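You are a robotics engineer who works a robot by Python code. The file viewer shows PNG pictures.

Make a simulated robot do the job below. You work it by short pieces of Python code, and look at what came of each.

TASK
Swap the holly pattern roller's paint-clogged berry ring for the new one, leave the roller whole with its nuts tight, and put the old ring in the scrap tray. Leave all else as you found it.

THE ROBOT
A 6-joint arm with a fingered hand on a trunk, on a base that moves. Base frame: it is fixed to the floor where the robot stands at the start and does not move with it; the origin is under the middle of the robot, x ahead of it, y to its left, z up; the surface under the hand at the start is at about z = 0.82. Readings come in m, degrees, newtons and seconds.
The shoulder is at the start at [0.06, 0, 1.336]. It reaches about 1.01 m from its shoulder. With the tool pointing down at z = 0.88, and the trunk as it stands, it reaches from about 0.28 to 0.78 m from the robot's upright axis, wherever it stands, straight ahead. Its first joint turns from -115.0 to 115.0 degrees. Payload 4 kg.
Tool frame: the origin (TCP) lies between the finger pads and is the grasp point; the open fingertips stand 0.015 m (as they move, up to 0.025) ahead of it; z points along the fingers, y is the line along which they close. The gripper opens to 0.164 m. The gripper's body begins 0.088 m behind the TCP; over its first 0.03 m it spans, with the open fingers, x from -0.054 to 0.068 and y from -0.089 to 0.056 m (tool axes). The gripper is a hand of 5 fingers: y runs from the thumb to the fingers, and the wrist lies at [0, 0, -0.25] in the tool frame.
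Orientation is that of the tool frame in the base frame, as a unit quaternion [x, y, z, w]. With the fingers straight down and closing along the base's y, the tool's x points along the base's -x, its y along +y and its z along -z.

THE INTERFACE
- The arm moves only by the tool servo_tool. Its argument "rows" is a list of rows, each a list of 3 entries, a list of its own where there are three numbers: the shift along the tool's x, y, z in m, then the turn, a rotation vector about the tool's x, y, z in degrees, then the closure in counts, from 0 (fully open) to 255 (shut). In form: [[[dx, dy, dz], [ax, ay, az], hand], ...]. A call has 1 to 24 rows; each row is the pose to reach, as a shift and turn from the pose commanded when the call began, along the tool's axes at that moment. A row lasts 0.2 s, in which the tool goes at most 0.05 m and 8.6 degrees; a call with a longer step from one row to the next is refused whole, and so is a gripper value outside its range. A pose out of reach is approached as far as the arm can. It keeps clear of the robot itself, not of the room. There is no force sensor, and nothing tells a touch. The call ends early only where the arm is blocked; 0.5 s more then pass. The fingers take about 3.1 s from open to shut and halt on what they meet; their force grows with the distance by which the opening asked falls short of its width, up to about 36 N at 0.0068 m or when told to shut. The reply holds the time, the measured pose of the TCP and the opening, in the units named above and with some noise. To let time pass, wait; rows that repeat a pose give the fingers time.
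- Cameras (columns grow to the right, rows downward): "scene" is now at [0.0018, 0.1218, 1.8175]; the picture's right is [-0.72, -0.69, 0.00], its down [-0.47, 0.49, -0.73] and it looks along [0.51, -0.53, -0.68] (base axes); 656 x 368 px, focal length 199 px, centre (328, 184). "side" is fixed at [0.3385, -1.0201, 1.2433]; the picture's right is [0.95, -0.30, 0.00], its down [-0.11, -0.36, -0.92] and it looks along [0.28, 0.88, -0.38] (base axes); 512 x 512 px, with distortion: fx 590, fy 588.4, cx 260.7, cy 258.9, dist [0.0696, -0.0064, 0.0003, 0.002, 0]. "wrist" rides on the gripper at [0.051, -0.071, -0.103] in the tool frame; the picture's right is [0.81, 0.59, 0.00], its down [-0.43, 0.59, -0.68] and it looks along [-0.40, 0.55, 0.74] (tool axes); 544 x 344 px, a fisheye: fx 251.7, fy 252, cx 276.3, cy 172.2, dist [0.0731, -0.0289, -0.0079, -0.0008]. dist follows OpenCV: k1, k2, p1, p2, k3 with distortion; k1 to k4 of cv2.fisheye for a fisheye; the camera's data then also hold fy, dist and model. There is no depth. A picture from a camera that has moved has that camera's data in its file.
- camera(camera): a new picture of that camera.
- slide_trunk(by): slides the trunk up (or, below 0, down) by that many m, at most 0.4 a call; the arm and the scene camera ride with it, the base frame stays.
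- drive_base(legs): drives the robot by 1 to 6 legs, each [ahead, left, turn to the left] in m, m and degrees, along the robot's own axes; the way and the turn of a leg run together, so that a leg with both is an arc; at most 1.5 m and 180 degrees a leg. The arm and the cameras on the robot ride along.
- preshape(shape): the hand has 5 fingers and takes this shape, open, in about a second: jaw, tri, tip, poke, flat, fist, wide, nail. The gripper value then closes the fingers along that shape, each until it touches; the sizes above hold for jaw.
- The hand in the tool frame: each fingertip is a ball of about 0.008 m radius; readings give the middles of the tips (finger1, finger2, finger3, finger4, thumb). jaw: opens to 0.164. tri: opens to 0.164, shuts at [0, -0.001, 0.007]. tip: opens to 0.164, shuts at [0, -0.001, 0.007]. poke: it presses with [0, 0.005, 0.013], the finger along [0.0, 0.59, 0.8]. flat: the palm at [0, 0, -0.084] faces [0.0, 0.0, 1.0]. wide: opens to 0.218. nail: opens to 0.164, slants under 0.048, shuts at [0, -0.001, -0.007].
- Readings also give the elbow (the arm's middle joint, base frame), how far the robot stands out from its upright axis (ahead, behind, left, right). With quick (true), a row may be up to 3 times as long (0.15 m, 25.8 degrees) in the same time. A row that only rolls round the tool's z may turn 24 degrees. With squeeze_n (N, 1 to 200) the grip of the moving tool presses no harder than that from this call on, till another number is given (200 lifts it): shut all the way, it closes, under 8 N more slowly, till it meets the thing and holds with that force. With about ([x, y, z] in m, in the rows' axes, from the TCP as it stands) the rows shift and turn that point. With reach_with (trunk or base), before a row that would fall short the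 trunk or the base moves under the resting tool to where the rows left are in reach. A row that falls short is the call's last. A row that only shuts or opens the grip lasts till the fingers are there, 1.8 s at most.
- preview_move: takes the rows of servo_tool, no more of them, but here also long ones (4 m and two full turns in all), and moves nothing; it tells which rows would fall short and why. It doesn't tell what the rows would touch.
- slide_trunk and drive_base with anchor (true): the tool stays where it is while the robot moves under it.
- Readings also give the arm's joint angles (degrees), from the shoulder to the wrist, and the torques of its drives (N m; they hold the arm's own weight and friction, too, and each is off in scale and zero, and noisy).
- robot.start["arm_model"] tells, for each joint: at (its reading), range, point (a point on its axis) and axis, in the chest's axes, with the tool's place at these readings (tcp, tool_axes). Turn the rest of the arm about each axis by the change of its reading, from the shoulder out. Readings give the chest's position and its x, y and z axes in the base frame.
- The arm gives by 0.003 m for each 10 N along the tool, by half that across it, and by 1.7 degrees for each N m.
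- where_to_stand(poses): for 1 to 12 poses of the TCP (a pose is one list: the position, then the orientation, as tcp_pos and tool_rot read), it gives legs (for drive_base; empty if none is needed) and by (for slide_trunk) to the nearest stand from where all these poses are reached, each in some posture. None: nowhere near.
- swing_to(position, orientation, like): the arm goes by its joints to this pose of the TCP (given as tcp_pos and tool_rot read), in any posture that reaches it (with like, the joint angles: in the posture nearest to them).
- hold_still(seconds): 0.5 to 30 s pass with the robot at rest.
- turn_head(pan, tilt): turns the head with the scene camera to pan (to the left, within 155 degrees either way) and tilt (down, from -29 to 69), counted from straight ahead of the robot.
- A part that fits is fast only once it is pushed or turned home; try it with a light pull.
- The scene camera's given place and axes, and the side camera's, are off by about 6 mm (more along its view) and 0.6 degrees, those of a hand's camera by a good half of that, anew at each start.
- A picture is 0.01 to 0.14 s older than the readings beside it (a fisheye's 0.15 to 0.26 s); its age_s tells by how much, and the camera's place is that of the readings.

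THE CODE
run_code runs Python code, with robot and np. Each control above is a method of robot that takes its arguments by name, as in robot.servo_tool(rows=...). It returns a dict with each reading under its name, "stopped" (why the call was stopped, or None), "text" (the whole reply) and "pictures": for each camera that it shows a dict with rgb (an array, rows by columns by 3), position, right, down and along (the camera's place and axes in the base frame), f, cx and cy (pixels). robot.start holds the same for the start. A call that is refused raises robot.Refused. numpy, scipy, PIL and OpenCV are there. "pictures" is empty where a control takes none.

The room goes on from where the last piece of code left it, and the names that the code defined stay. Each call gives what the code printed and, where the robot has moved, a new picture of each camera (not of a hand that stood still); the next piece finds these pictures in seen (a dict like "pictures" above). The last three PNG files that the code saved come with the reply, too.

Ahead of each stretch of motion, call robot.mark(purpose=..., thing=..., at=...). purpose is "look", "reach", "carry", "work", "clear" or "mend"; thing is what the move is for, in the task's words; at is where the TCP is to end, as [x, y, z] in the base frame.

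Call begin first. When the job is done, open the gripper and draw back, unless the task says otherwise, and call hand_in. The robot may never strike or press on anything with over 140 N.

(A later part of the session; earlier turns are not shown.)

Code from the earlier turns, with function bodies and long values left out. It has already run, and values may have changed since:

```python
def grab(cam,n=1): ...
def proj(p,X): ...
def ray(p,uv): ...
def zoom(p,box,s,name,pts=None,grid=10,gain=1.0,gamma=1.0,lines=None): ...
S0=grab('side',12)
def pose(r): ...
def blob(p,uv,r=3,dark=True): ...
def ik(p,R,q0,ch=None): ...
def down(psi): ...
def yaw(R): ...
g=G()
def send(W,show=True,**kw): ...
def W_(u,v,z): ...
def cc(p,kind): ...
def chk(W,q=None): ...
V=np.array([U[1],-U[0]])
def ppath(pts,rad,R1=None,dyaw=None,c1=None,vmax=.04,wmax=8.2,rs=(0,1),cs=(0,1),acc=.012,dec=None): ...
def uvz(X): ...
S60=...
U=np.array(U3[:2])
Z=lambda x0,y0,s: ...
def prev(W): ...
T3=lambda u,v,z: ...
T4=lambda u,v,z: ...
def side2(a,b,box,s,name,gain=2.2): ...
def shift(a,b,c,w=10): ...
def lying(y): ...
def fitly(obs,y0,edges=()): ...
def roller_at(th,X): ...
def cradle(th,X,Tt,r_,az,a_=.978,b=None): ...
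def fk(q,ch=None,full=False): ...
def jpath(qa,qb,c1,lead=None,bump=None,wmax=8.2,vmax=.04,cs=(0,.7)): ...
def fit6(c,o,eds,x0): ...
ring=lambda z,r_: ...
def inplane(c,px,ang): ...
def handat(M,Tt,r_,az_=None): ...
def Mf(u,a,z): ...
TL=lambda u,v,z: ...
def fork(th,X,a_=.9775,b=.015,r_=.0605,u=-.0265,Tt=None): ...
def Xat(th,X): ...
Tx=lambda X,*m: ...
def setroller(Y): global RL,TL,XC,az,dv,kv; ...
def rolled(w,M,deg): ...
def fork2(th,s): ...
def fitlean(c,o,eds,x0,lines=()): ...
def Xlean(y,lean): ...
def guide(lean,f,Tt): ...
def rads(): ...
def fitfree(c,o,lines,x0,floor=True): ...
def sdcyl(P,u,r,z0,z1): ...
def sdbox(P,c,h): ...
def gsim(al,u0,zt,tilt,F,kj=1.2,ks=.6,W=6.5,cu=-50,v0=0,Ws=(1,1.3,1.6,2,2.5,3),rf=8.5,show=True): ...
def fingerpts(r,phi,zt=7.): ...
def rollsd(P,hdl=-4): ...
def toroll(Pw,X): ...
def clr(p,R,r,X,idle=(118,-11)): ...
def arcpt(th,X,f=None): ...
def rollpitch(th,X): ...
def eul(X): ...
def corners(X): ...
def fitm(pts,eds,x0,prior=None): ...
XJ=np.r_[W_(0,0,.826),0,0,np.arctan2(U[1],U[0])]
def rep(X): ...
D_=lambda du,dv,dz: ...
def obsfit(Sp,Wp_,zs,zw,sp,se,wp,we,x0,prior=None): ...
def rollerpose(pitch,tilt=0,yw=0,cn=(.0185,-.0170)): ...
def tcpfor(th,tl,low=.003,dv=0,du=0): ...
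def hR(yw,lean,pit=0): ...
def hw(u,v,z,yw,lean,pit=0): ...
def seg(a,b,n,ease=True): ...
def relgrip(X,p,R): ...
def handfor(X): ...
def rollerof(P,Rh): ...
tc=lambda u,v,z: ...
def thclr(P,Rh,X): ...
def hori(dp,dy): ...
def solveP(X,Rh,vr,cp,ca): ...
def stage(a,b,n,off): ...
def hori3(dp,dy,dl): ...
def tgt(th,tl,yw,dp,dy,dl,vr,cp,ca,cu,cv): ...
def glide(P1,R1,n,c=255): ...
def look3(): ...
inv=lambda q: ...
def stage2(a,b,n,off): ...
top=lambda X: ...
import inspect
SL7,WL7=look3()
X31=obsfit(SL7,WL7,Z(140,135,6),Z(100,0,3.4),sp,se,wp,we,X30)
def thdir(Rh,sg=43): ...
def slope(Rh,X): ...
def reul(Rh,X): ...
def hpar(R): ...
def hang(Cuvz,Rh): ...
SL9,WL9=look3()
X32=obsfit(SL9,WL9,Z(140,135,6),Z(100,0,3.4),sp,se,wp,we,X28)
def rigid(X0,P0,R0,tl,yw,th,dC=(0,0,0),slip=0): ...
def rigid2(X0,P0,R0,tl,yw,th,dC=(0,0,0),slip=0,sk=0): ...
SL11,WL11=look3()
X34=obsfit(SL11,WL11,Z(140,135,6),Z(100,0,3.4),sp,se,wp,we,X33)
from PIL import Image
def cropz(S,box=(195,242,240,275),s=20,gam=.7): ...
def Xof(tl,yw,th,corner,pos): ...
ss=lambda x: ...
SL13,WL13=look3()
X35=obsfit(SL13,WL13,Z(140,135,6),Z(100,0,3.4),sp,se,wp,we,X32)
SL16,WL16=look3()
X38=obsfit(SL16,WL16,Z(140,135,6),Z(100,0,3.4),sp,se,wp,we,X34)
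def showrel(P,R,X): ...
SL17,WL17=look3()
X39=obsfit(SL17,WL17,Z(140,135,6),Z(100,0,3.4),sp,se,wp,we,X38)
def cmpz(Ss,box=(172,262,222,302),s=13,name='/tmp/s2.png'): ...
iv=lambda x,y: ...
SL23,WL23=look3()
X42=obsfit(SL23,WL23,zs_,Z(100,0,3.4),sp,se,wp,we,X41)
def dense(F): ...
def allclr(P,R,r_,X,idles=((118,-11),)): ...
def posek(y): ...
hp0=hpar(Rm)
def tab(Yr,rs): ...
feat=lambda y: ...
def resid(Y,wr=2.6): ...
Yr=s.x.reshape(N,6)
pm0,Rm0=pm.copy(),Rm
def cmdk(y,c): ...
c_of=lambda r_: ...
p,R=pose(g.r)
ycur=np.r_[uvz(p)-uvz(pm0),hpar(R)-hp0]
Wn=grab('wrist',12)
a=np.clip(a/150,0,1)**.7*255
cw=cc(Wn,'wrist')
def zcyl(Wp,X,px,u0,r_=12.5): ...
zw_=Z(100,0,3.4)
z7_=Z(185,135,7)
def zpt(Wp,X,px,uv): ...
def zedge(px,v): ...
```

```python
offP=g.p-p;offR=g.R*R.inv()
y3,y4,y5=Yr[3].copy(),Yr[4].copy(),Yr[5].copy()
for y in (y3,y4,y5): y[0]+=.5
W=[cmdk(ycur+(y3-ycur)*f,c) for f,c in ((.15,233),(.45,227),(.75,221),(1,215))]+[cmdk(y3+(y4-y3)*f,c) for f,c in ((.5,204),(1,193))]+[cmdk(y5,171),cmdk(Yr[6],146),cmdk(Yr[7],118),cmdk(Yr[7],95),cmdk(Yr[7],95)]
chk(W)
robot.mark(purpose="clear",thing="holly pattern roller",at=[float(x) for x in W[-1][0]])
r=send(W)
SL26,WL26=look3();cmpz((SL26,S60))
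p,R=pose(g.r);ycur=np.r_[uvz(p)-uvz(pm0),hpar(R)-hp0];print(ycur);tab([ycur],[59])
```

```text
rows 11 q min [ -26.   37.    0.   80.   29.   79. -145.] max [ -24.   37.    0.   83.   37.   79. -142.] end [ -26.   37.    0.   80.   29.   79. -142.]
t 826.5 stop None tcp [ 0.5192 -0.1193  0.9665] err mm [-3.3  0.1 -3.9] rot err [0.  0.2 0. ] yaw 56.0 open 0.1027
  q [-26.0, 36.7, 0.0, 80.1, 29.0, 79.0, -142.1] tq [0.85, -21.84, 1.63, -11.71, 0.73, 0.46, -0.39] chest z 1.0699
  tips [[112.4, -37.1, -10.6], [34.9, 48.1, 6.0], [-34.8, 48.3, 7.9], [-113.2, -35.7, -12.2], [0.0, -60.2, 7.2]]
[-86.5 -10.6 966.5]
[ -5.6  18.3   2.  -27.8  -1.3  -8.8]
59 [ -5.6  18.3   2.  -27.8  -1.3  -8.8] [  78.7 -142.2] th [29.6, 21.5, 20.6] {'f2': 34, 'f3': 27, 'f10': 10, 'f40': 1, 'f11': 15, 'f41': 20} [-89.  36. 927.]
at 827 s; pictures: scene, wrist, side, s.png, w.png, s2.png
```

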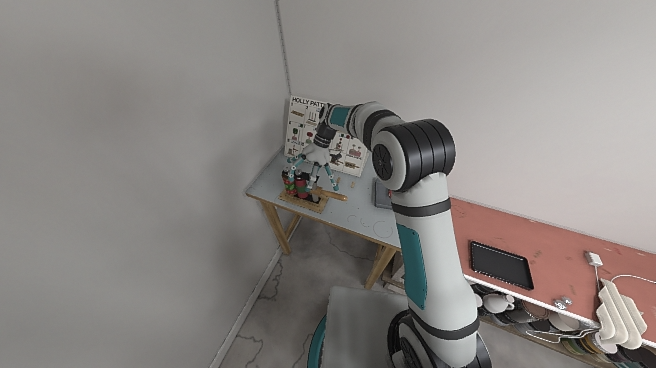

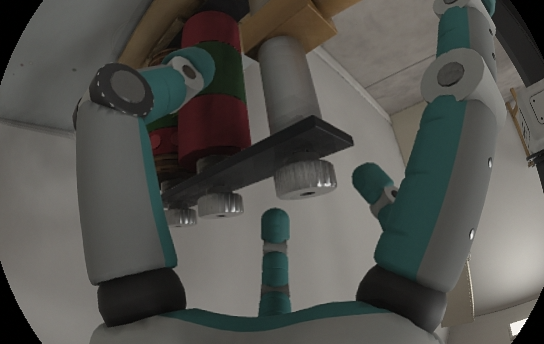

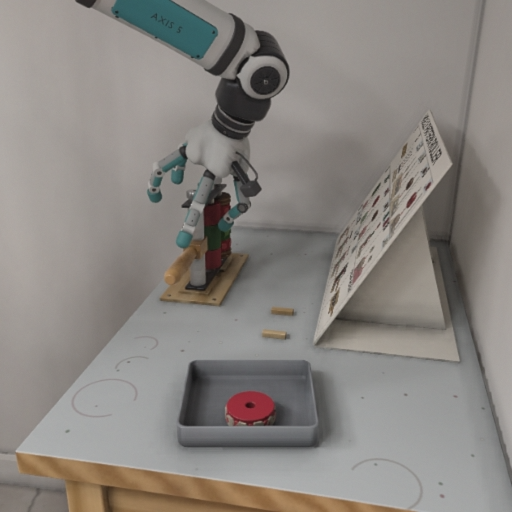

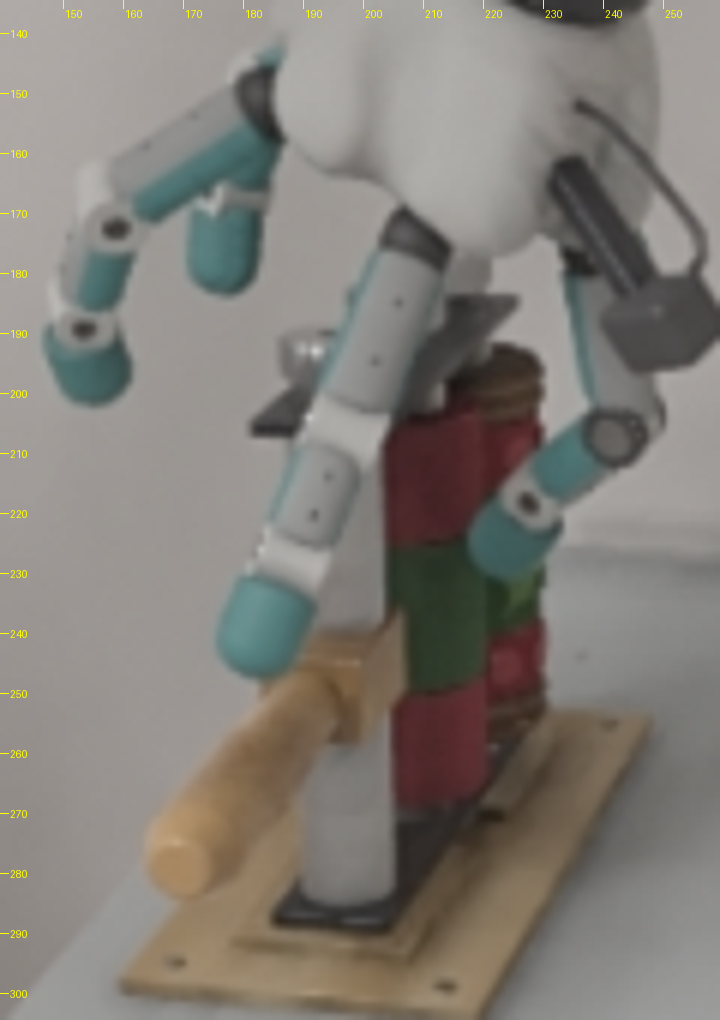

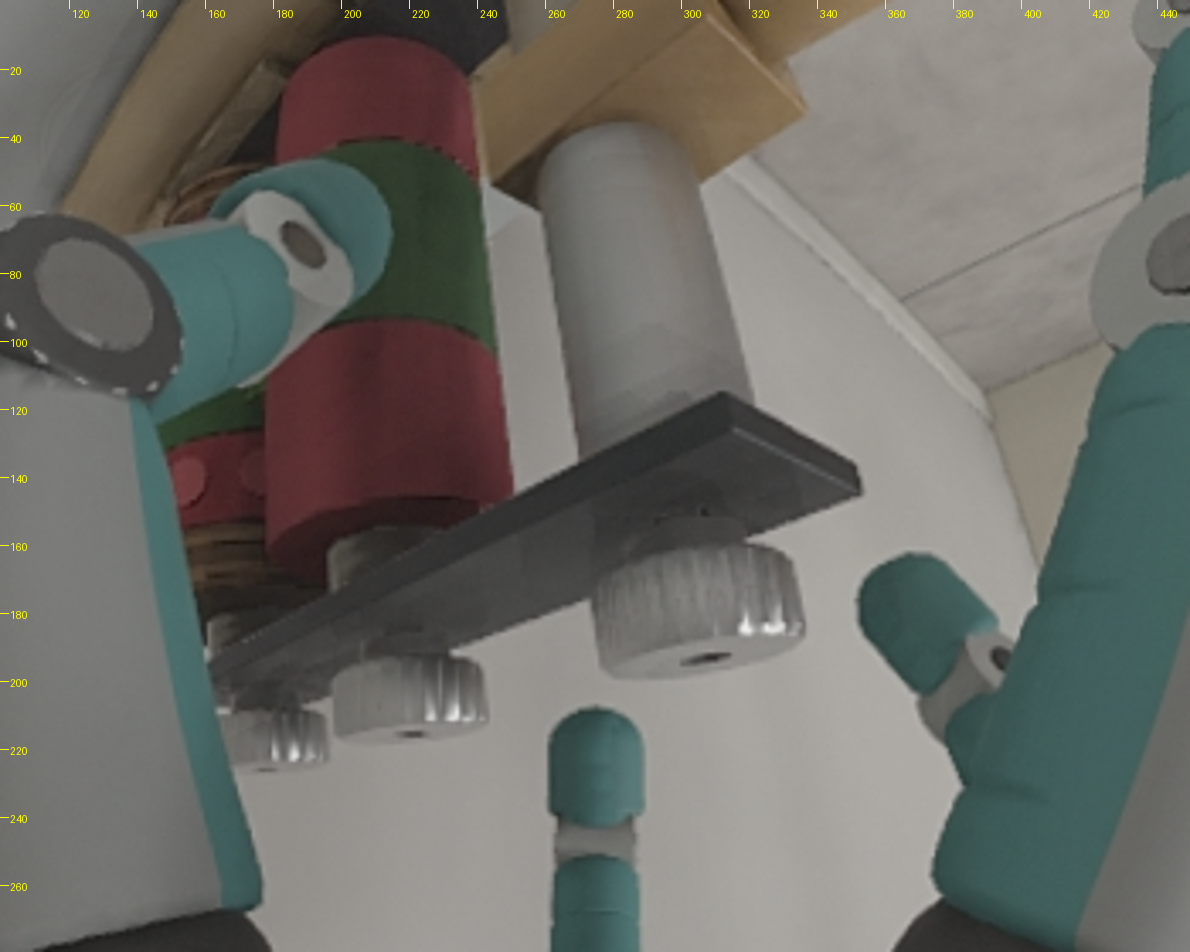

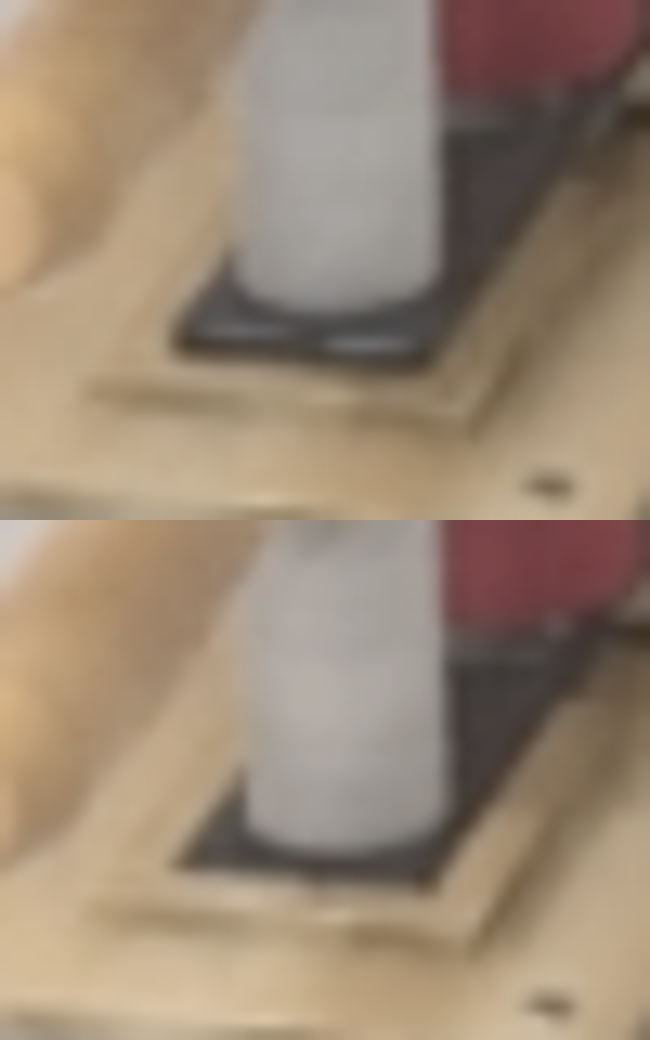

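```python
Wn2=grab('wrist',12)
zoom(Wn2,(150,105,360,240),6,'/tmp/w.png',grid=20,gamma=.55)
for nm,px,u0 in (('A',(706,658),-112),('B',(414,734),-52),('C',(267,770),0)):
    print(nm,zpt(Wn2,X42,zw_(*px),(u0,0)))
print('plate',zpt(Wn2,X42,zw_(731,428),(-131,16.5)),zpt(Wn2,X42,zw_(862,493),(-131,-16.5)))
pics={k:v for k,v in globals().items() if isinstance(v,dict) and 'rgb' in v}
print([(k,v['rgb'].shape[1],uvz(np.array(v['position'])).round().tolist() if v['rgb'].shape[1]==544 else '') for k,v in pics.items()])
```

```text
]), ('S30', 512, ''), ('W31', 544, [127.0, 73.0, 936.0]), ('S31', 512, ''), ('W32', 544, [123.0, 73.0, 936.0]), ('S32', 512, ''), ('W33', 544, [121.0, 72.0, 962.0]), ('S33', 512, ''), ('W34', 544, [122.0, 73.0, 1078.0]), ('S34', 512, ''), ('W35', 544, [-368.0, 68.0, 952.0]), ('S35', 512, ''), ('W36', 544, [57.0, 12.0, 986.0]), ('S36', 512, ''), ('C36', 656, ''), ('S36b', 512, ''), ('W37', 544, [-532.0, 127.0, 953.0]), ('S37', 512, ''), ('W38', 544, [-552.0, 131.0, 949.0]), ('S38', 512, ''), ('Dc', 512, ''), ('Wn', 544, [-172.0, 79.0, 987.0]), ('W39', 544, [102.0, 29.0, 1032.0]), ('S39', 512, ''), ('Wc', 544, [46.0, -128.0, 1121.0]), ('W40', 544, [101.0, 29.0, 942.0]), ('S40', 512, ''), ('W41', 544, [-17.0, -86.0, 1110.0]), ('S41', 512, ''), ('W42', 544, [-19.0, -85.0, 1072.0]), ('S42', 512, ''), ('W43', 544, [-17.0, -85.0, 1007.0]), ('S43', 512, ''), ('W44', 544, [-17.0, -86.0, 1005.0]), ('S44', 512, ''), ('W45', 544, [36.0, 74.0, 964.0]), ('S45', 512, ''), ('W46', 544, [36.0, 74.0, 964.0]), ('W47', 544, [58.0, -65.0, 1129.0]), ('S47', 512, ''), ('W48', 544, [58.0, -66.0, 1082.0]), ('S48', 512, ''), ('W49', 544, [57.0, -64.0, 1019.0]), ('S49', 512, ''), ('W50', 544, [57.0, -64.0, 1019.0]), ('S50', 512, ''), ('c2', 656, ''), ('W51', 544, [-150.0, 84.0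, 940.0]), ('W52', 544, [-149.0, 82.0, 939.0]), ('W53', 544, [-7.0, -68.0, 1095.0]), ('S53', 512, ''), ('Wc19', 544, [-5.0, -68.0, 1076.0]), ('C53', 544, [-3.0, -68.0, 1094.0]), ('C19', 544, [-5.0, -68.0, 1076.0]), ('Cc', 544, [-3.0, -68.0, 1094.0]), ('W54', 544, [-8.0, -66.0, 1090.0]), ('S54', 512, ''), ('C54', 544, [-6.0, -66.0, 1089.0]), ('W54b', 544, [-8.0, -66.0, 1090.0]), ('C54b', 544, [-6.0, -66.0, 1089.0]), ('W55', 544, [-6.0, -66.0, 1085.0]), ('S55', 512, ''), ('C55', 544, [-5.0, -66.0, 1084.0]), ('W56', 544, [-6.0, -66.0, 1076.0]), ('S56', 512, ''), ('W57', 544, [-6.0, -66.0, 1075.0]), ('S57', 512, ''), ('W58', 544, [-435.0, -90.0, 939.0]), ('S58', 512, ''), ('W59', 544, [-434.0, -90.0, 939.0]), ('W60', 544, [-40.0, 78.0, 1110.0]), ('S60', 512, ''), ('raw', 544, [-40.0, 78.0, 1110.0]), ('c0', 544, [-101.0, 72.0, 1110.0]), ('C60', 544, [-42.0, 77.0, 1110.0]), ('W61', 544, [-41.0, 80.0, 1096.0]), ('S61', 512, ''), ('S_', 512, ''), ('W62', 544, [-40.0, 78.0, 1093.0]), ('S62', 512, ''), ('W63', 544, [8.0, 88.0, 1090.0]), ('S63', 512, ''), ('Wr', 544, [-85.0, 83.0, 1089.0]), ('Sr', 512, ''), ('W64', 544, [-422.0, -81.0, 939.0]), ('W65', 544, [-421.0, -84.0, 939.0]), ('S65', 512, ''), ('W66', 544, [-100.0, 72.0, 1110.0]), ('S66', 512, ''), ('S67', 512, ''), ('W67', 544, [-101.0, 72.0, 1097.0]), ('c66', 544, [-101.0, 72.0, 1110.0]), ('W68', 544, [-101.0, 72.0, 1091.0]), ('S68', 512, ''), ('Wo', 544, [36.0, 2.0, 1089.0]), ('So', 512, ''), ('W69', 544, [-396.0, -62.0, 940.0]), ('W70', 544, [-396.0, -62.0, 939.0]), ('S70', 512, ''), ('W71', 544, [-169.0, 67.0, 1110.0]), ('S71', 512, ''), ('S72', 512, ''), ('W72', 544, [-172.0, 65.0, 1096.0]), ('c71', 544, [-170.0, 66.0, 1110.0]), ('W73', 544, [-170.0, 67.0, 1092.0]), ('S73', 512, ''), ('Wend', 544, [29.0, 30.0, 1089.0]),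 ('Send', 512, ''), ('cE', 544, [28.0, 31.0, 1089.0]), ('SX', 656, ''), ('WX', 544, [47.0, -129.0, 1122.0]), ('DX', 512, ''), ('WF0', 544, [47.0, -129.0, 1122.0]), ('C63', 544, [7.0, 88.0, 1090.0]), ('C70', 544, [-127.0, 88.0, 1090.0]), ('Sd', 512, ''), ('WF1', 544, [111.0, -162.0, 804.0]), ('WF2', 544, [112.0, -161.0, 402.0]), ('WF3', 544, [111.0, -161.0, 348.0]), ('WF4', 544, [-300.0, -5.0, 272.0]), ('WF5', 544, [-315.0, -26.0, 173.0]), ('WF5b', 544, [-315.0, -26.0, 173.0]), ('WF6', 544, [-315.0, -29.0, 167.0]), ('WF7', 544, [-298.0, 7.0, 151.0]), ('WF8', 544, [-232.0, -21.0, 260.0]), ('WF9', 544, [-212.0, 26.0, 237.0]), ('Sc9', 656, ''), ('WF10', 544, [-104.0, -227.0, 305.0]), ('WF11', 544, [-125.0, -213.0, 244.0]), ('WF12', 544, [-127.0, -216.0, 241.0]), ('WF13', 544, [-125.0, -215.0, 270.0]), ('WF13b', 544, [-126.0, -215.0, 273.0]), ('Wa', 544, [-152.0, 17.0, 281.0]), ('Sa', 656, ''), ('Wb', 544, [-127.0, -216.0, 273.0]), ('WG0', 544, [-127.0, -216.0, 273.0]), ('SG0', 656, ''), ('Sx_', 656, ''), ('SG1', 656, ''), ('WG1', 544, [-226.0, -243.0, 204.0]), ('WG2', 544, [-224.0, -229.0, 155.0]), ('WG3', 544, [-222.0, -228.0, 157.0]), ('WG4', 544, [-221.0, -230.0, 151.0]), ('WG5', 544, [-183.0, -161.0, 172.0]), ('WG6', 544, [-174.0, -145.0, 174.0]), ('WG7', 544, [-168.0, -131.0, 195.0]), ('WG8', 544, [-150.0, -19.0, 261.0]), ('WG9', 544, [-152.0, -155.0, 179.0]), ('WG10', 544, [-158.0, -142.0, 168.0]), ('WG11', 544, [-152.0, 16.0, 281.0]), ('WG12', 544, [-167.0, 85.0, 276.0]), ('WG13', 544, [-151.0, 84.0, 313.0]), ('WG14', 544, [-151.0, 81.0, 194.0]), ('WG15', 544, [-151.0, 81.0, 194.0]), ('WH0', 544, [-151.0, 82.0, 198.0]), ('WH1', 544, [-152.0, 81.0, 209.0]), ('WH2', 544, [-149.0, 75.0, 210.0]), ('WH3', 544, [-149.0, 73.0, 206.0]), ('WH4', 544, [-148.0, 73.0, 206.0]), ('SH4',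 656, ''), ('S80', 512, ''), ('WI0', 544, [-235.0, 43.0, 219.0]), ('WI1', 544, [-234.0, 43.0, 218.0]), ('WI2', 544, [-195.0, 47.0, 249.0]), ('c0_', 544, [-236.0, 42.0, 218.0]), ('SI2', 656, ''), ('WI3', 544, [-195.0, 48.0, 270.0]), ('WI4', 544, [-194.0, 48.0, 270.0]), ('SI4', 656, ''), ('WI5', 544, [-254.0, -203.0, 473.0]), ('WI6', 544, [-254.0, -204.0, 1172.0]), ('WI7', 544, [-64.0, -7.0, 1109.0]), ('SI7', 512, ''), ('CI7', 656, ''), ('SI8', 512, ''), ('WI8', 544, [-58.0, -10.0, 1080.0]), ('SI9', 512, ''), ('WI9', 544, [-94.0, 33.0, 1069.0]), ('SJ0', 512, ''), ('WJ0', 544, [-93.0, 33.0, 1066.0]), ('CJ0', 656, ''), ('SJ1', 512, ''), ('WJ1', 544, [-94.0, 34.0, 1066.0]), ('SJ2', 512, ''), ('WJ2', 544, [-94.0, 34.0, 1066.0]), ('SJ3', 512, ''), ('WJ3', 544, [-90.0, 24.0, 1104.0]), ('SJ4', 512, ''), ('WJ4', 544, [-89.0, 23.0, 1104.0]), ('SJ5', 512, ''), ('WJ5', 544, [-89.0, 23.0, 1105.0]), ('SJ6', 512, ''), ('WJ6', 544, [-91.0, 23.0, 1103.0]), ('WJ7', 544, [-91.0, 24.0, 1103.0]), ('SJ7', 512, ''), ('SK0', 512, ''), ('WK0', 544, [-101.0, 56.0, 1059.0]), ('SK1', 512, ''), ('WK1', 544, [-101.0, 57.0, 1059.0]), ('SK2', 512, ''), ('WK2', 544, [-101.0, 57.0, 1059.0]), ('SK3', 512, ''), ('WK3', 544, [-94.0, 39.0, 1038.0]), ('SK4', 512, ''), ('SK5', 512, ''), ('WK5', 544, [-94.0, 28.0, 1036.0]), ('SK6', 512, ''), ('WK6', 544, [-123.0, 59.0, 1018.0]), ('SK7', 512, ''), ('WK7', 544, [-123.0, 59.0, 1018.0]), ('CK7', 656, ''), ('SK8', 512, ''), ('WK8', 544, [-129.0, 50.0, 1011.0]), ('SK9', 512, ''), ('WK9', 544, [-99.0, 51.0, 1028.0]), ('SL0', 512, ''), ('WL0', 544, [-94.0, 40.0, 1026.0]), ('SL1', 512, ''), ('SL2', 512, ''), ('WL2', 544, [-94.0, 37.0, 1026.0]), ('SL3', 512, ''), ('WL3', 544, [-131.0, 42.0, 1007.0]), ('SL4', 512, ''), ('WL4', 544, [-150.0, 66.0, 990.0]), ('SL5', 512, ''),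 ('WL5', 544, [-150.0, 66.0, 990.0]), ('SL6', 512, ''), ('WL6', 544, [-167.0, 45.0, 992.0]), ('SL7', 512, ''), ('WL7', 544, [-167.0, 45.0, 992.0]), ('cS', 512, ''), ('SL8', 512, ''), ('WL8', 544, [-164.0, 44.0, 992.0]), ('SL9', 512, ''), ('WL9', 544, [-99.0, 49.0, 1018.0]), ('SL10', 512, ''), ('WL10', 544, [-101.0, 38.0, 1017.0]), ('SL11', 512, ''), ('WL11', 544, [-128.0, 57.0, 996.0]), ('S11b', 512, ''), ('SL12', 512, ''), ('WL12', 544, [-128.0, 56.0, 995.0]), ('SL13', 512, ''), ('WL13', 544, [-92.0, 61.0, 1026.0]), ('SL14', 512, ''), ('WL14', 544, [-86.0, 58.0, 1025.0]), ('SL15', 512, ''), ('WL15', 544, [-85.0, 53.0, 1025.0]), ('SL16', 512, ''), ('WL16', 544, [-124.0, 70.0, 989.0]), ('SL17', 512, ''), ('WL17', 544, [-158.0, 60.0, 972.0]), ('SL18', 512, ''), ('WL18', 544, [-158.0, 60.0, 972.0]), ('SL19', 512, ''), ('WL19', 544, [-171.0, 65.0, 954.0]), ('SL20', 512, ''), ('WL20', 544, [-175.0, 68.0, 950.0]), ('S20b', 512, ''), ('SL21', 512, ''), ('WL21', 544, [-170.0, 70.0, 952.0]), ('SL22', 512, ''), ('WL22', 544, [-166.0, 73.0, 952.0]), ('SL23', 512, ''), ('WL23', 544, [-170.0, 73.0, 946.0]), ('SL24', 512, ''), ('WL24', 544, [-178.0, 75.0, 958.0]), ('SL25', 512, ''), ('WL25', 544, [-172.0, 79.0, 987.0]), ('SL26', 512, ''), ('WL26', 544, [-165.0, 91.0, 1010.0]), ('Wn2', 544, [-165.0, 91.0, 1010.0])]
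at 827 s; pictures: w.png
```

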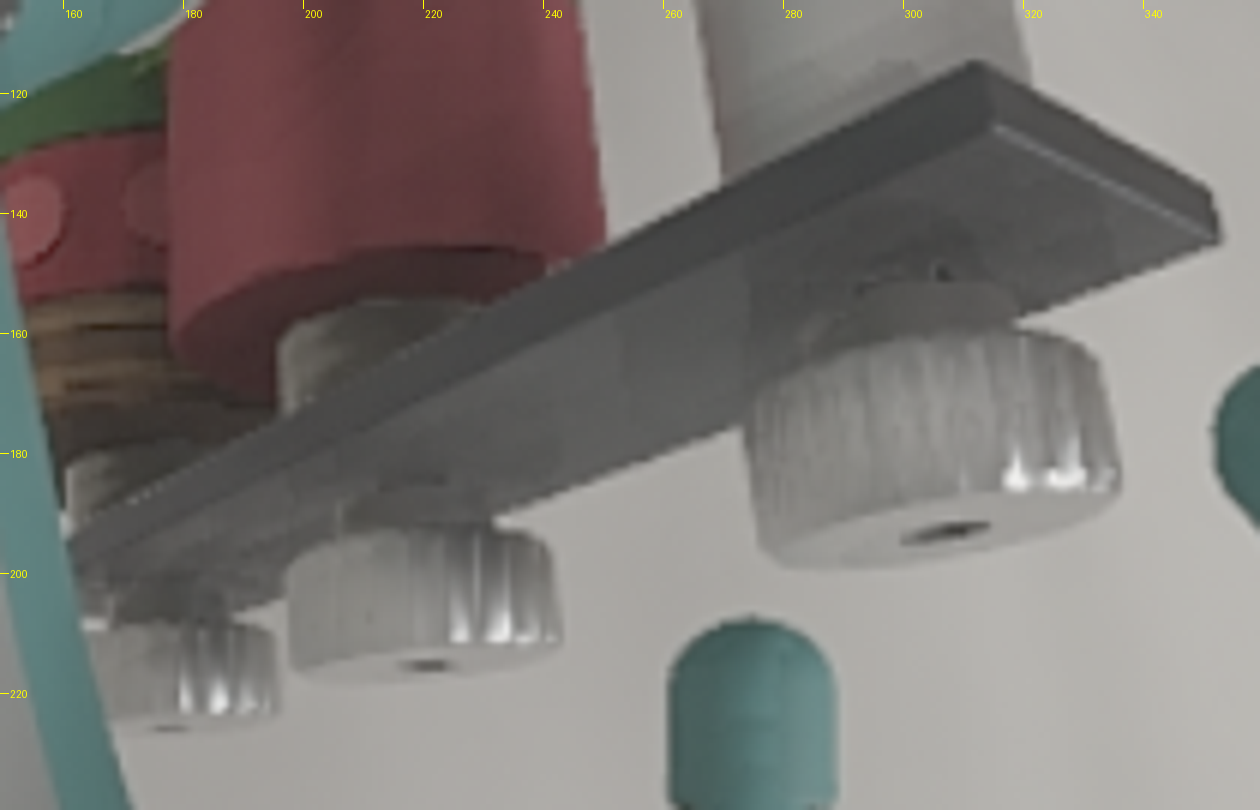

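```python
z6=Z(150,105,6)
for nm,px,u0 in (('A',(946,532),-112),('B',(429,665),-52),('C',(170,728),0)):
    print(nm,zpt(Wn2,X42,z6(*px),(u0,0)))
print('plate',zpt(Wn2,X42,z6(996,124),(-131,16.5)),zpt(Wn2,X42,z6(1223,241),(-131,-16.5)))
L_=[(k,uvz(np.array(v['position'])).round().astype(int).tolist()) for k,v in pics.items() if v['rgb'].shape[1]==544]
print(L_[:45]);print([k for k,v in pics.items() if v['rgb'].shape[1]==512][:30])
print(robot.start.keys())
```

```text
A [-112.2   -0.1  985.7]
B [-52.3  -0.3 984.7]
C [  0.1   0.1 984.1]
plate [-131.1   16.4  966.4] [-131.4  -16.6  966.8]
[('W0', [-444, -55, 1181]), ('W3', [-126, 89, 1089]), ('W4', [-84, -83, 1090]), ('W5', [-170, 68, 1090]), ('W6', [-170, 68, 1090]), ('W7', [-126, 87, 1089]), ('W8', [-170, 68, 1091]), ('W9', [-125, 88, 1094]), ('Wx', [-169, 69, 1092]), ('W10', [-125, 89, 1090]), ('W11', [-125, 89, 1089]), ('W12', [-169, 66, 1121]), ('W13', [-389, -70, 940]), ('W14', [-389, -70, 940]), ('W15', [-37, 86, 1116]), ('Wp', [-170, 73, 946]), ('Wb0', [-38, 87, 1089]), ('Wb1', [-101, 73, 1090]), ('WpB', [-436, -74, 938]), ('W16', [23, 84, 1113]), ('Wc0', [22, 86, 1088]), ('Wc3', [-43, 77, 1101]), ('WpC', [-435, -91, 941]), ('W17', [-5, -71, 1143]), ('W18', [-6, -68, 1076]), ('W19', [-6, -68, 1076]), ('W20', [-7, -69, 1105]), ('W21', [-148, 83, 940]), ('W22', [-149, 82, 939]), ('W23', [58, -66, 1117]), ('cw', [-172, 78, 987]), ('W24', [58, -64, 1016]), ('W25', [58, -64, 1016]), ('W26', [59, -67, 1043]), ('W27', [59, -65, 1137]), ('W28', [37, 76, 963]), ('W29', [37, 76, 963]), ('W30', [127, 72, 1005]), ('W31', [127, 73, 936]), ('W32', [123, 73, 936]), ('W33', [121, 72, 962]), ('W34', [122, 73, 1078]), ('W35', [-368, 68, 952]), ('W36', [57, 12, 986]), ('W37', [-532, 127, 953])]
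['S0', 'S1', 'S2', 'S3', 'S4', 'S5', 'S6', 'S7', 'S8', 'S9', 'Sx', 'S10', 'S12', 'S13', 'S14', 'S15', 'Sb1', 'Sb2', 'Sb3', 'Sb4', 'S16', 'Sc3', 'S17', 'S18', 'S19', 'S20', 'S21', 'S22', 'S23', 'S24']
dict_keys(['stopped', 'text', 'time_s', 'tcp_pos', 'tool_rot', 'opening', 'shape', 'fingertips', 'joint angles', 'joint torques', 'elbow', 'trunk travel left (down, up)', 'robot x, y, heading', 'stands out', 'chest position', 'chest axes', 'head pan, tilt', 'pictures', 'arm_model'])
at 827 s; pictures: none, as the robot has not moved
```

```python
def grid(Ss,box,s,cols,name,gam=.7,labels=None):
    from PIL import ImageDraw
    ims=[cropz(S,box,s=s,gam=gam) for S in Ss];w,h=ims[0].size;im=Image.new('RGB',(w*cols,h*((len(ims)+cols-1)//cols)))
    for i,x in enumerate(ims):
        if labels: ImageDraw.Draw(x).text((4,4),labels[i],fill=(255,255,0))
        im.paste(x,((i%cols)*w,(i//cols)*h))
    im.save(name)
names=['S0','S1','S57','S70','S73','Send']
grid([globals()[k] for k in names],(178,165,232,215),9,3,'/tmp/s.png',labels=names)
names=['W3','W5','W15','W16','Wend','W73']
grid([globals()[k] for k in names],(190,100,370,240),3,3,'/tmp/w.png',labels=names,gam=.8)
```

```text
at 827 s; pictures: s.png, w.png
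```

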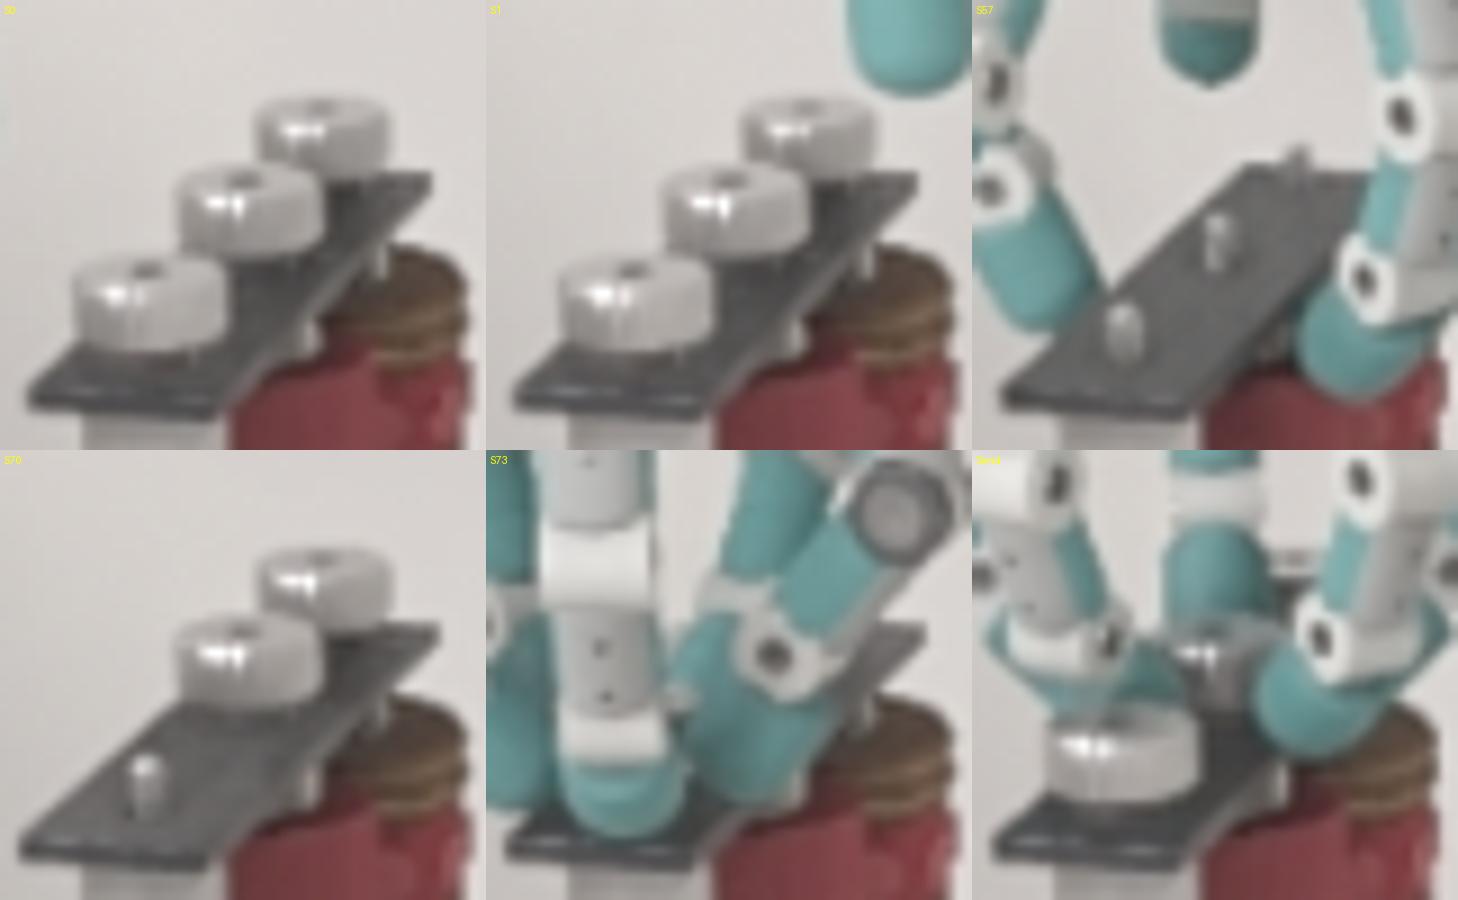

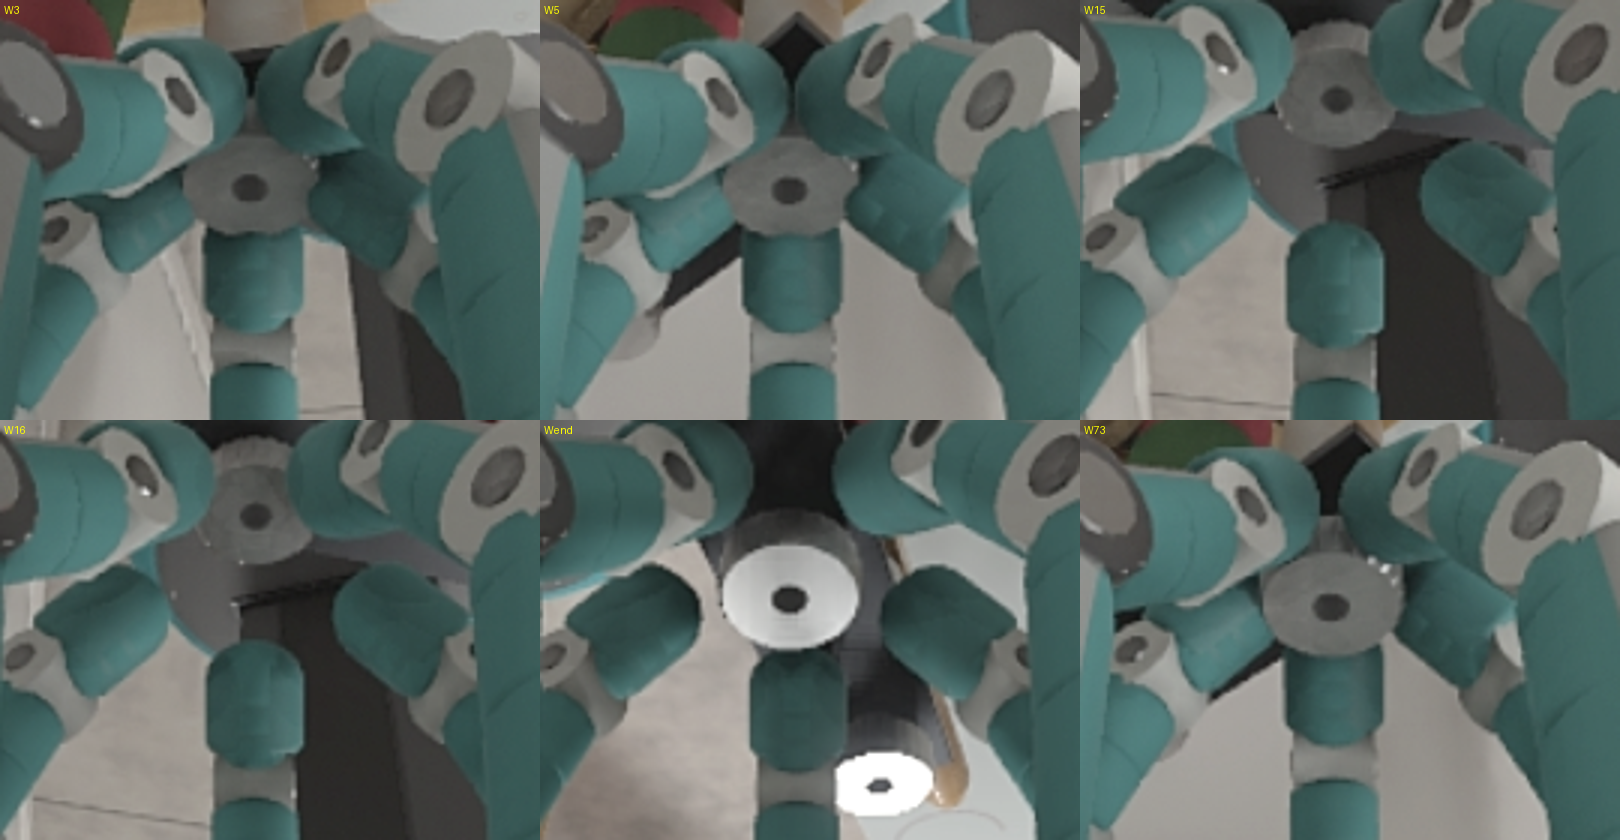

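```python
c0s=cc(S0,'side')
def zside(px,uv,X=XJ,c=None):
    o,d=ray(c or c0s,px);o_=toroll(np.array(o)[None],X)[0];d_=toroll(np.array(o+d)[None],X)[0]-o_
    t=(uv[0]-o_[0])/d_[0];return np.round(o_+t*d_,1)
zoom(S0,(176,170,232,216),22,'/tmp/s.png',grid=10,gamma=.7)
for nm,gs,u0 in (('A',(193.8,194.6),-112),('B',(204.7,184.5),-52),('C',(213.3,176.3),0)):
    q=blob(S0,gs,2);print(nm,np.round(q,2),zside(q,(u0,0)))
G_=np.asarray(S0['rgb'],float).mean(2)
for x in (184,188,194,198): print(x,np.round(G_[200:215,x]).astype(int).tolist())
print(np.round(proj(c0s,[Tx(XJ,-.131,v,z_) for z_ in (.964,.968) for v in (-.0165,0,.0165)]),2).tolist())
print(np.round(proj(c0s,[Tx(XJ,.019,.0165,z_) for z_ in (.964,.968)]),2).tolist())
```

```text
A [193.91 194.63] [-112.     0.3  984.3]
B [205.02 184.32] [-52.    0.2 984.7]
C [213.94 177.34] [  0.    0.5 983.2]
184 [141, 141, 143, 137, 110, 66, 46, 46, 44, 37, 64, 121, 139, 138, 138]
188 [86, 84, 79, 61, 46, 44, 41, 43, 54, 39, 39, 69, 81, 84, 91]
194 [107, 105, 105, 101, 53, 42, 41, 40, 38, 38, 39, 59, 85, 89, 100]
198 [113, 110, 106, 80, 45, 39, 41, 42, 41, 46, 38, 52, 88, 91, 97]
[[180.29, 210.07], [190.52, 210.74], [200.81, 211.41], [180.15, 207.59], [190.4, 208.26], [200.7, 208.92]]
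[[226.02, 185.74], [225.96, 183.54]]
at 827 s; pictures: s.png
```

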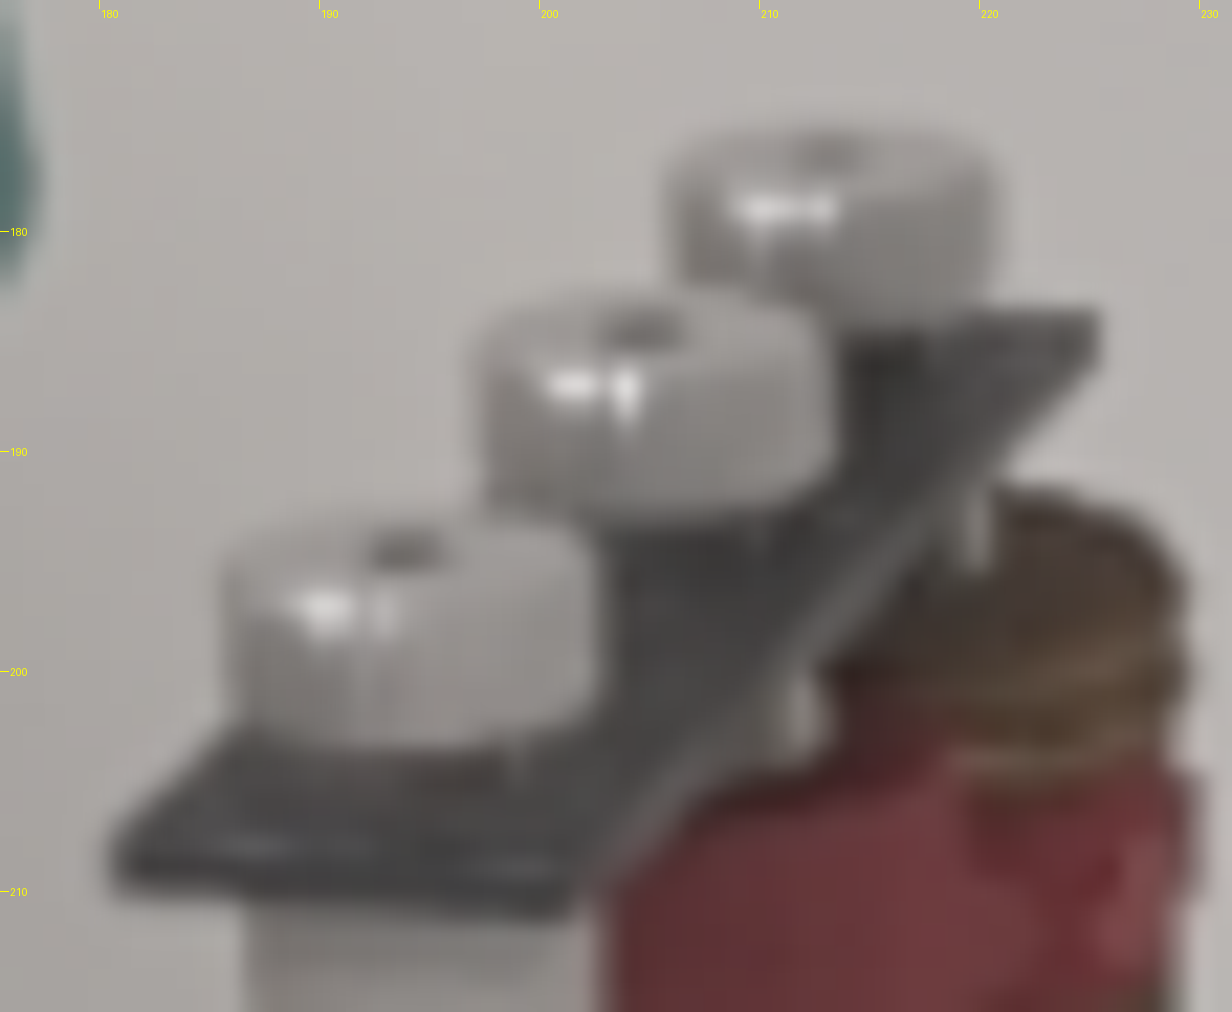

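```python
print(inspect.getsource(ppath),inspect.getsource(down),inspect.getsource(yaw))
f4t=np.array([-.1132,-.0362,-.0115])
for yw in (42,50,60,70,78.5):
    R=down(yw);d=R.apply(f4t);print(yw,np.round([d[:2]@U[:2],d[:2]@V[:2],d[2]],3),np.round(ik(W_(-.39,0,.895),R,g.r['joint angles'])[0],1))
Sc=grab('scene',6);zoom(Sc,(300,170,365,215),16,'/tmp/s.png',grid=10,gamma=.8)
csn=cc(Sc,'scene');print(np.round(proj(csn,[Tx(X42,-.112-L*np.cos(.047),L*np.sin(.047),.898) for L in (.13,.141,.15)]),1),np.round(proj(csn,[Tx(X42,-.131,-.0165,.83)]),1))
zoom(Wn2,(250,0,544,120),4,'/tmp/w.png',grid=20,gamma=.7)
```

```text
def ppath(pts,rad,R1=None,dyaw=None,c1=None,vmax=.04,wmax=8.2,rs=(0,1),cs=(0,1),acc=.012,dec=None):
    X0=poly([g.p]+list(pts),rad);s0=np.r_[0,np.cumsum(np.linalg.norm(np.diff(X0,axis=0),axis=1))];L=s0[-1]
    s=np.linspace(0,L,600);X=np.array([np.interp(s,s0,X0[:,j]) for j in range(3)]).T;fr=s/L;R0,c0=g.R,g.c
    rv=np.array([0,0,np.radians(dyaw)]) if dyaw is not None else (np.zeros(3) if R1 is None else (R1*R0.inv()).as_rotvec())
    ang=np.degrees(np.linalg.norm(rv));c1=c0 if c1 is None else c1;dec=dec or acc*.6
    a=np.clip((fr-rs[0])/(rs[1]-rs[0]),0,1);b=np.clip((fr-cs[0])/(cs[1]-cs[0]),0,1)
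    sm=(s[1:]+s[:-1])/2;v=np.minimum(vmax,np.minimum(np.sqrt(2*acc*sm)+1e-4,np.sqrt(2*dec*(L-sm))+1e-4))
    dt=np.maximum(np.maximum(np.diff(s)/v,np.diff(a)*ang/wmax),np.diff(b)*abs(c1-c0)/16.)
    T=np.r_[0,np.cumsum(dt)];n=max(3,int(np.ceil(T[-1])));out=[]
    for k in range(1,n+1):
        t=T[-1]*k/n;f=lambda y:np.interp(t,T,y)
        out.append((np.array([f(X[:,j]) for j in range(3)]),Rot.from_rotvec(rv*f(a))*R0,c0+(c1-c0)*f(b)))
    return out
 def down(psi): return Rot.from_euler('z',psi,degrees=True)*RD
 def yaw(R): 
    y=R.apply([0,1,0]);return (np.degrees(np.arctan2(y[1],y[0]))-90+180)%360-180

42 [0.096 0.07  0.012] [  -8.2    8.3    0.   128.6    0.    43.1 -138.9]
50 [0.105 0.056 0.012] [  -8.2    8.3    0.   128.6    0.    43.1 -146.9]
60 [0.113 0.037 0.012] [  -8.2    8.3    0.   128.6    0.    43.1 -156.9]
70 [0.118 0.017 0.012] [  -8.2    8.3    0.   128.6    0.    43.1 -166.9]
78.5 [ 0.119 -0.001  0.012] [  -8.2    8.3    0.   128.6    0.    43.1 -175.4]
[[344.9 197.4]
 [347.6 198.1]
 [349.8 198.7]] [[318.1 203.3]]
at 827 s; pictures: s.png, w.png
```

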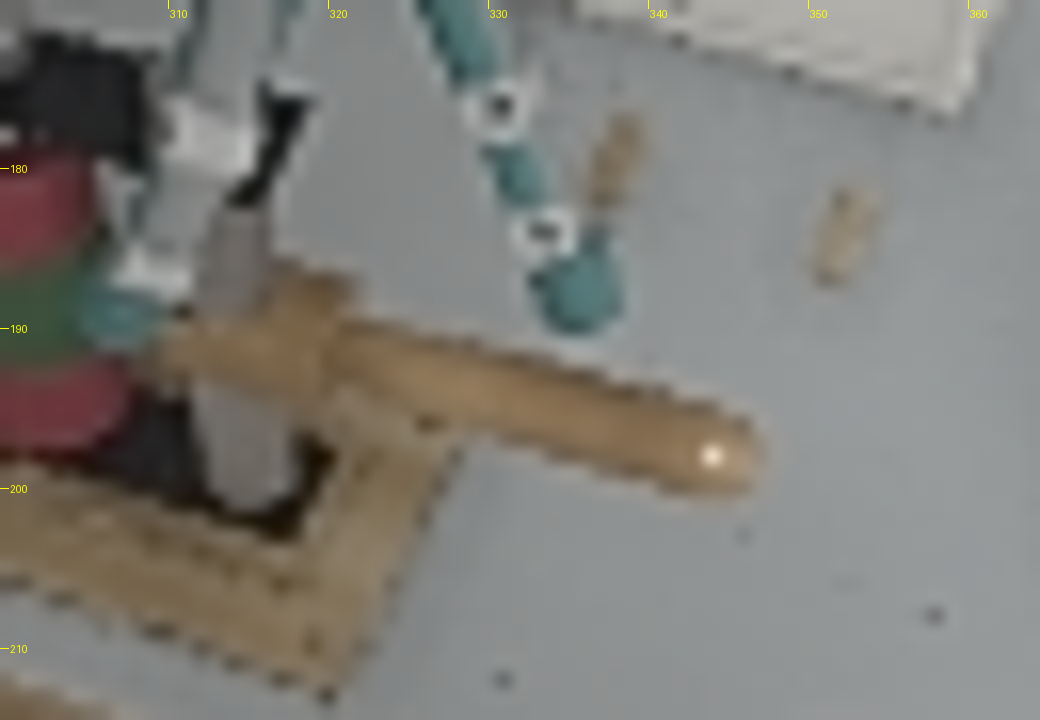

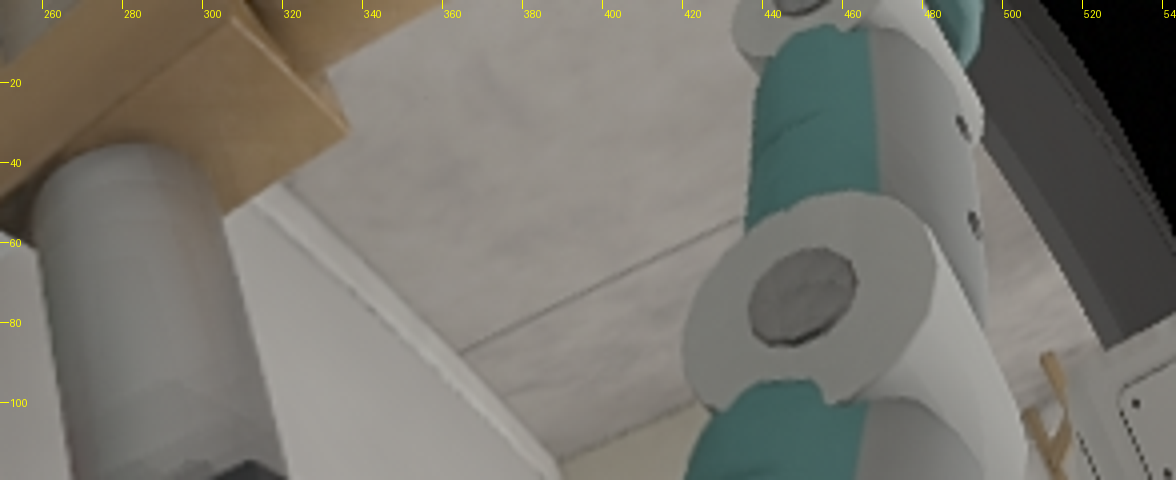

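```python
Rp=down(65);Hend=Tx(X42,-.112-.141*np.cos(.047),.141*np.sin(.047),.898);print(uvz(Hend))
Ptip=Hend+D_(-8-13,0,-1);Pp=Ptip-Rp.apply(f4t);print(uvz(Pp))
g.c=95
W=ppath([g.p+D_(-4,4,92),np.r_[(Pp+D_(-8,0,0))[:2],g.p[2]+.09],Pp+D_(-6,0,25),Pp+D_(0,0,1.5)],[.03,.08,.01],R1=Rp,rs=(.06,.62),vmax=.04,acc=.008,dec=.006)
Q=chk(W)
for w in W:
    o=allclr(w[0]-D_(0,0,3),w[1],59,X42);print(uvz(w[0]),{n:round(min(d.values())-9) for n,d in o.items()})
```

```text
[-253.6    7.7  906.7]
[-390.3  -19.5  894.2]
rows 19 q min [ -27.   -7.    0.   76.    0.   43. -162.] max [  -8.   36.    0.  132.   29.   85. -138.] end [  -9.    6.    0.  132.    0.   43. -161.]
[-85.2  -7.5 975.7] {'f2': 34, 'f3': 26, 'th': 22, 'f10': 21, 'f40': 25}
[-85.8  -6.9 988.6] {'f2': 37, 'f3': 31, 'th': 21, 'f10': 34, 'f40': 31}
[ -86.7   -6.  1009.2] {'f2': 45, 'f3': 45, 'th': 16, 'f10': 56, 'f40': 41}
[ -88.2   -4.8 1037.6] {'f2': 62, 'f3': 67, 'th': 30, 'f10': 73, 'f40': 62}
[-111.1   -4.8 1061.6] {'f2': 84, 'f3': 89, 'th': 45, 'f10': 107, 'f40': 82}
[-150.2   -6.8 1062. ] {'f2': 100, 'f3': 83, 'th': 58, 'f10': 121, 'f40': 80}
[-189.3   -8.8 1061.8] {'f2': 126, 'f3': 89, 'th': 84, 'f10': 136, 'f40': 80}
[-228.5  -10.8 1061.5] {'f2': 145, 'f3': 108, 'th': 113, 'f10': 159, 'f40': 75}
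[-267.6  -12.8 1061.3] {'f2': 152, 'f3': 134, 'th': 126, 'f10': 186, 'f40': 81}
[-306.8  -14.8 1061. ] {'f2': 169, 'f3': 145, 'th': 139, 'f10': 216, 'f40': 99}
[-345.8  -16.8 1058.2] {'f2': 190, 'f3': 154, 'th': 156, 'f10': 245, 'f40': 125}
[-380.2  -18.6 1040.7] {'f2': 205, 'f3': 159, 'th': 165, 'f10': 259, 'f40': 124}
[-396.   -19.4 1006.6] {'f2': 202, 'f3': 148, 'th': 157, 'f10': 249, 'f40': 95}
[-397.   -19.5  973.6] {'f2': 192, 'f3': 134, 'th': 144, 'f10': 228, 'f40': 65}
[-396.7  -19.5  946.3] {'f2': 186, 'f3': 126, 'th': 136, 'f10': 212, 'f40': 42}
[-396.2  -19.5  924.8] {'f2': 183, 'f3': 123, 'th': 133, 'f10': 201, 'f40': 27}
[-393.7  -19.5  909.3] {'f2': 181, 'f3': 120, 'th': 130, 'f10': 192, 'f40': 18}
[-391.3  -19.5  899.7] {'f2': 179, 'f3': 118, 'th': 128, 'f10': 186, 'f40': 14}
[-390.3  -19.5  895.7] {'f2': 178, 'f3': 117, 'th': 127, 'f10': 184, 'f40': 13}
at 827 s; pictures: none, as the robot has not moved
```

```python
W=ppath([g.p+D_(-14,12,90),np.r_[(Pp+D_(-8,0,0))[:2],g.p[2]+.075],Pp+D_(-6,0,25),Pp+D_(0,0,1.5)],[.03,.08,.01],R1=Rp,rs=(0,.45),vmax=.04,acc=.008,dec=.006)
Q=chk(W);mins=[{n:round(min(d.values())-9) for n,d in allclr(w[0]-D_(0,0,3),w[1],59,X42).items()} for w in W];print({n:min(m[n] for m in mins) for n in mins[0]},np.round(Q[:6,5],1));print(prev(W)[:400])
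```

```text
rows 19 q min [ -28.   -6.    0.   78.    0.   43. -162.] max [  -8.   36.    0.  132.   28.   82. -139.] end [  -9.    6.    0.  132.    0.   43. -161.]
{'f2': 33, 'f3': 26, 'th': 22, 'f10': 22, 'f40': 13} [79.4 79.9 80.7 82.1 82.3 78.3]
would fall short: row 5 (row 5: joint 5 at its end (1 is at the shoulder); short by 0.022 m and 3.0 degrees; another posture of the arm reaches the last pose; with reach_with the robot looks for a place from which the rows are in reach)
fingertips at the last pose, as now bent (base frame): [[0.347, -0.497, 0.902], [0.302, -0.391, 0.887], [0.331, -0.328, 0.886], [0.44, -0.292, 0.903], [0.415, -0.4
at 827 s; pictures: scene, wrist, side
```

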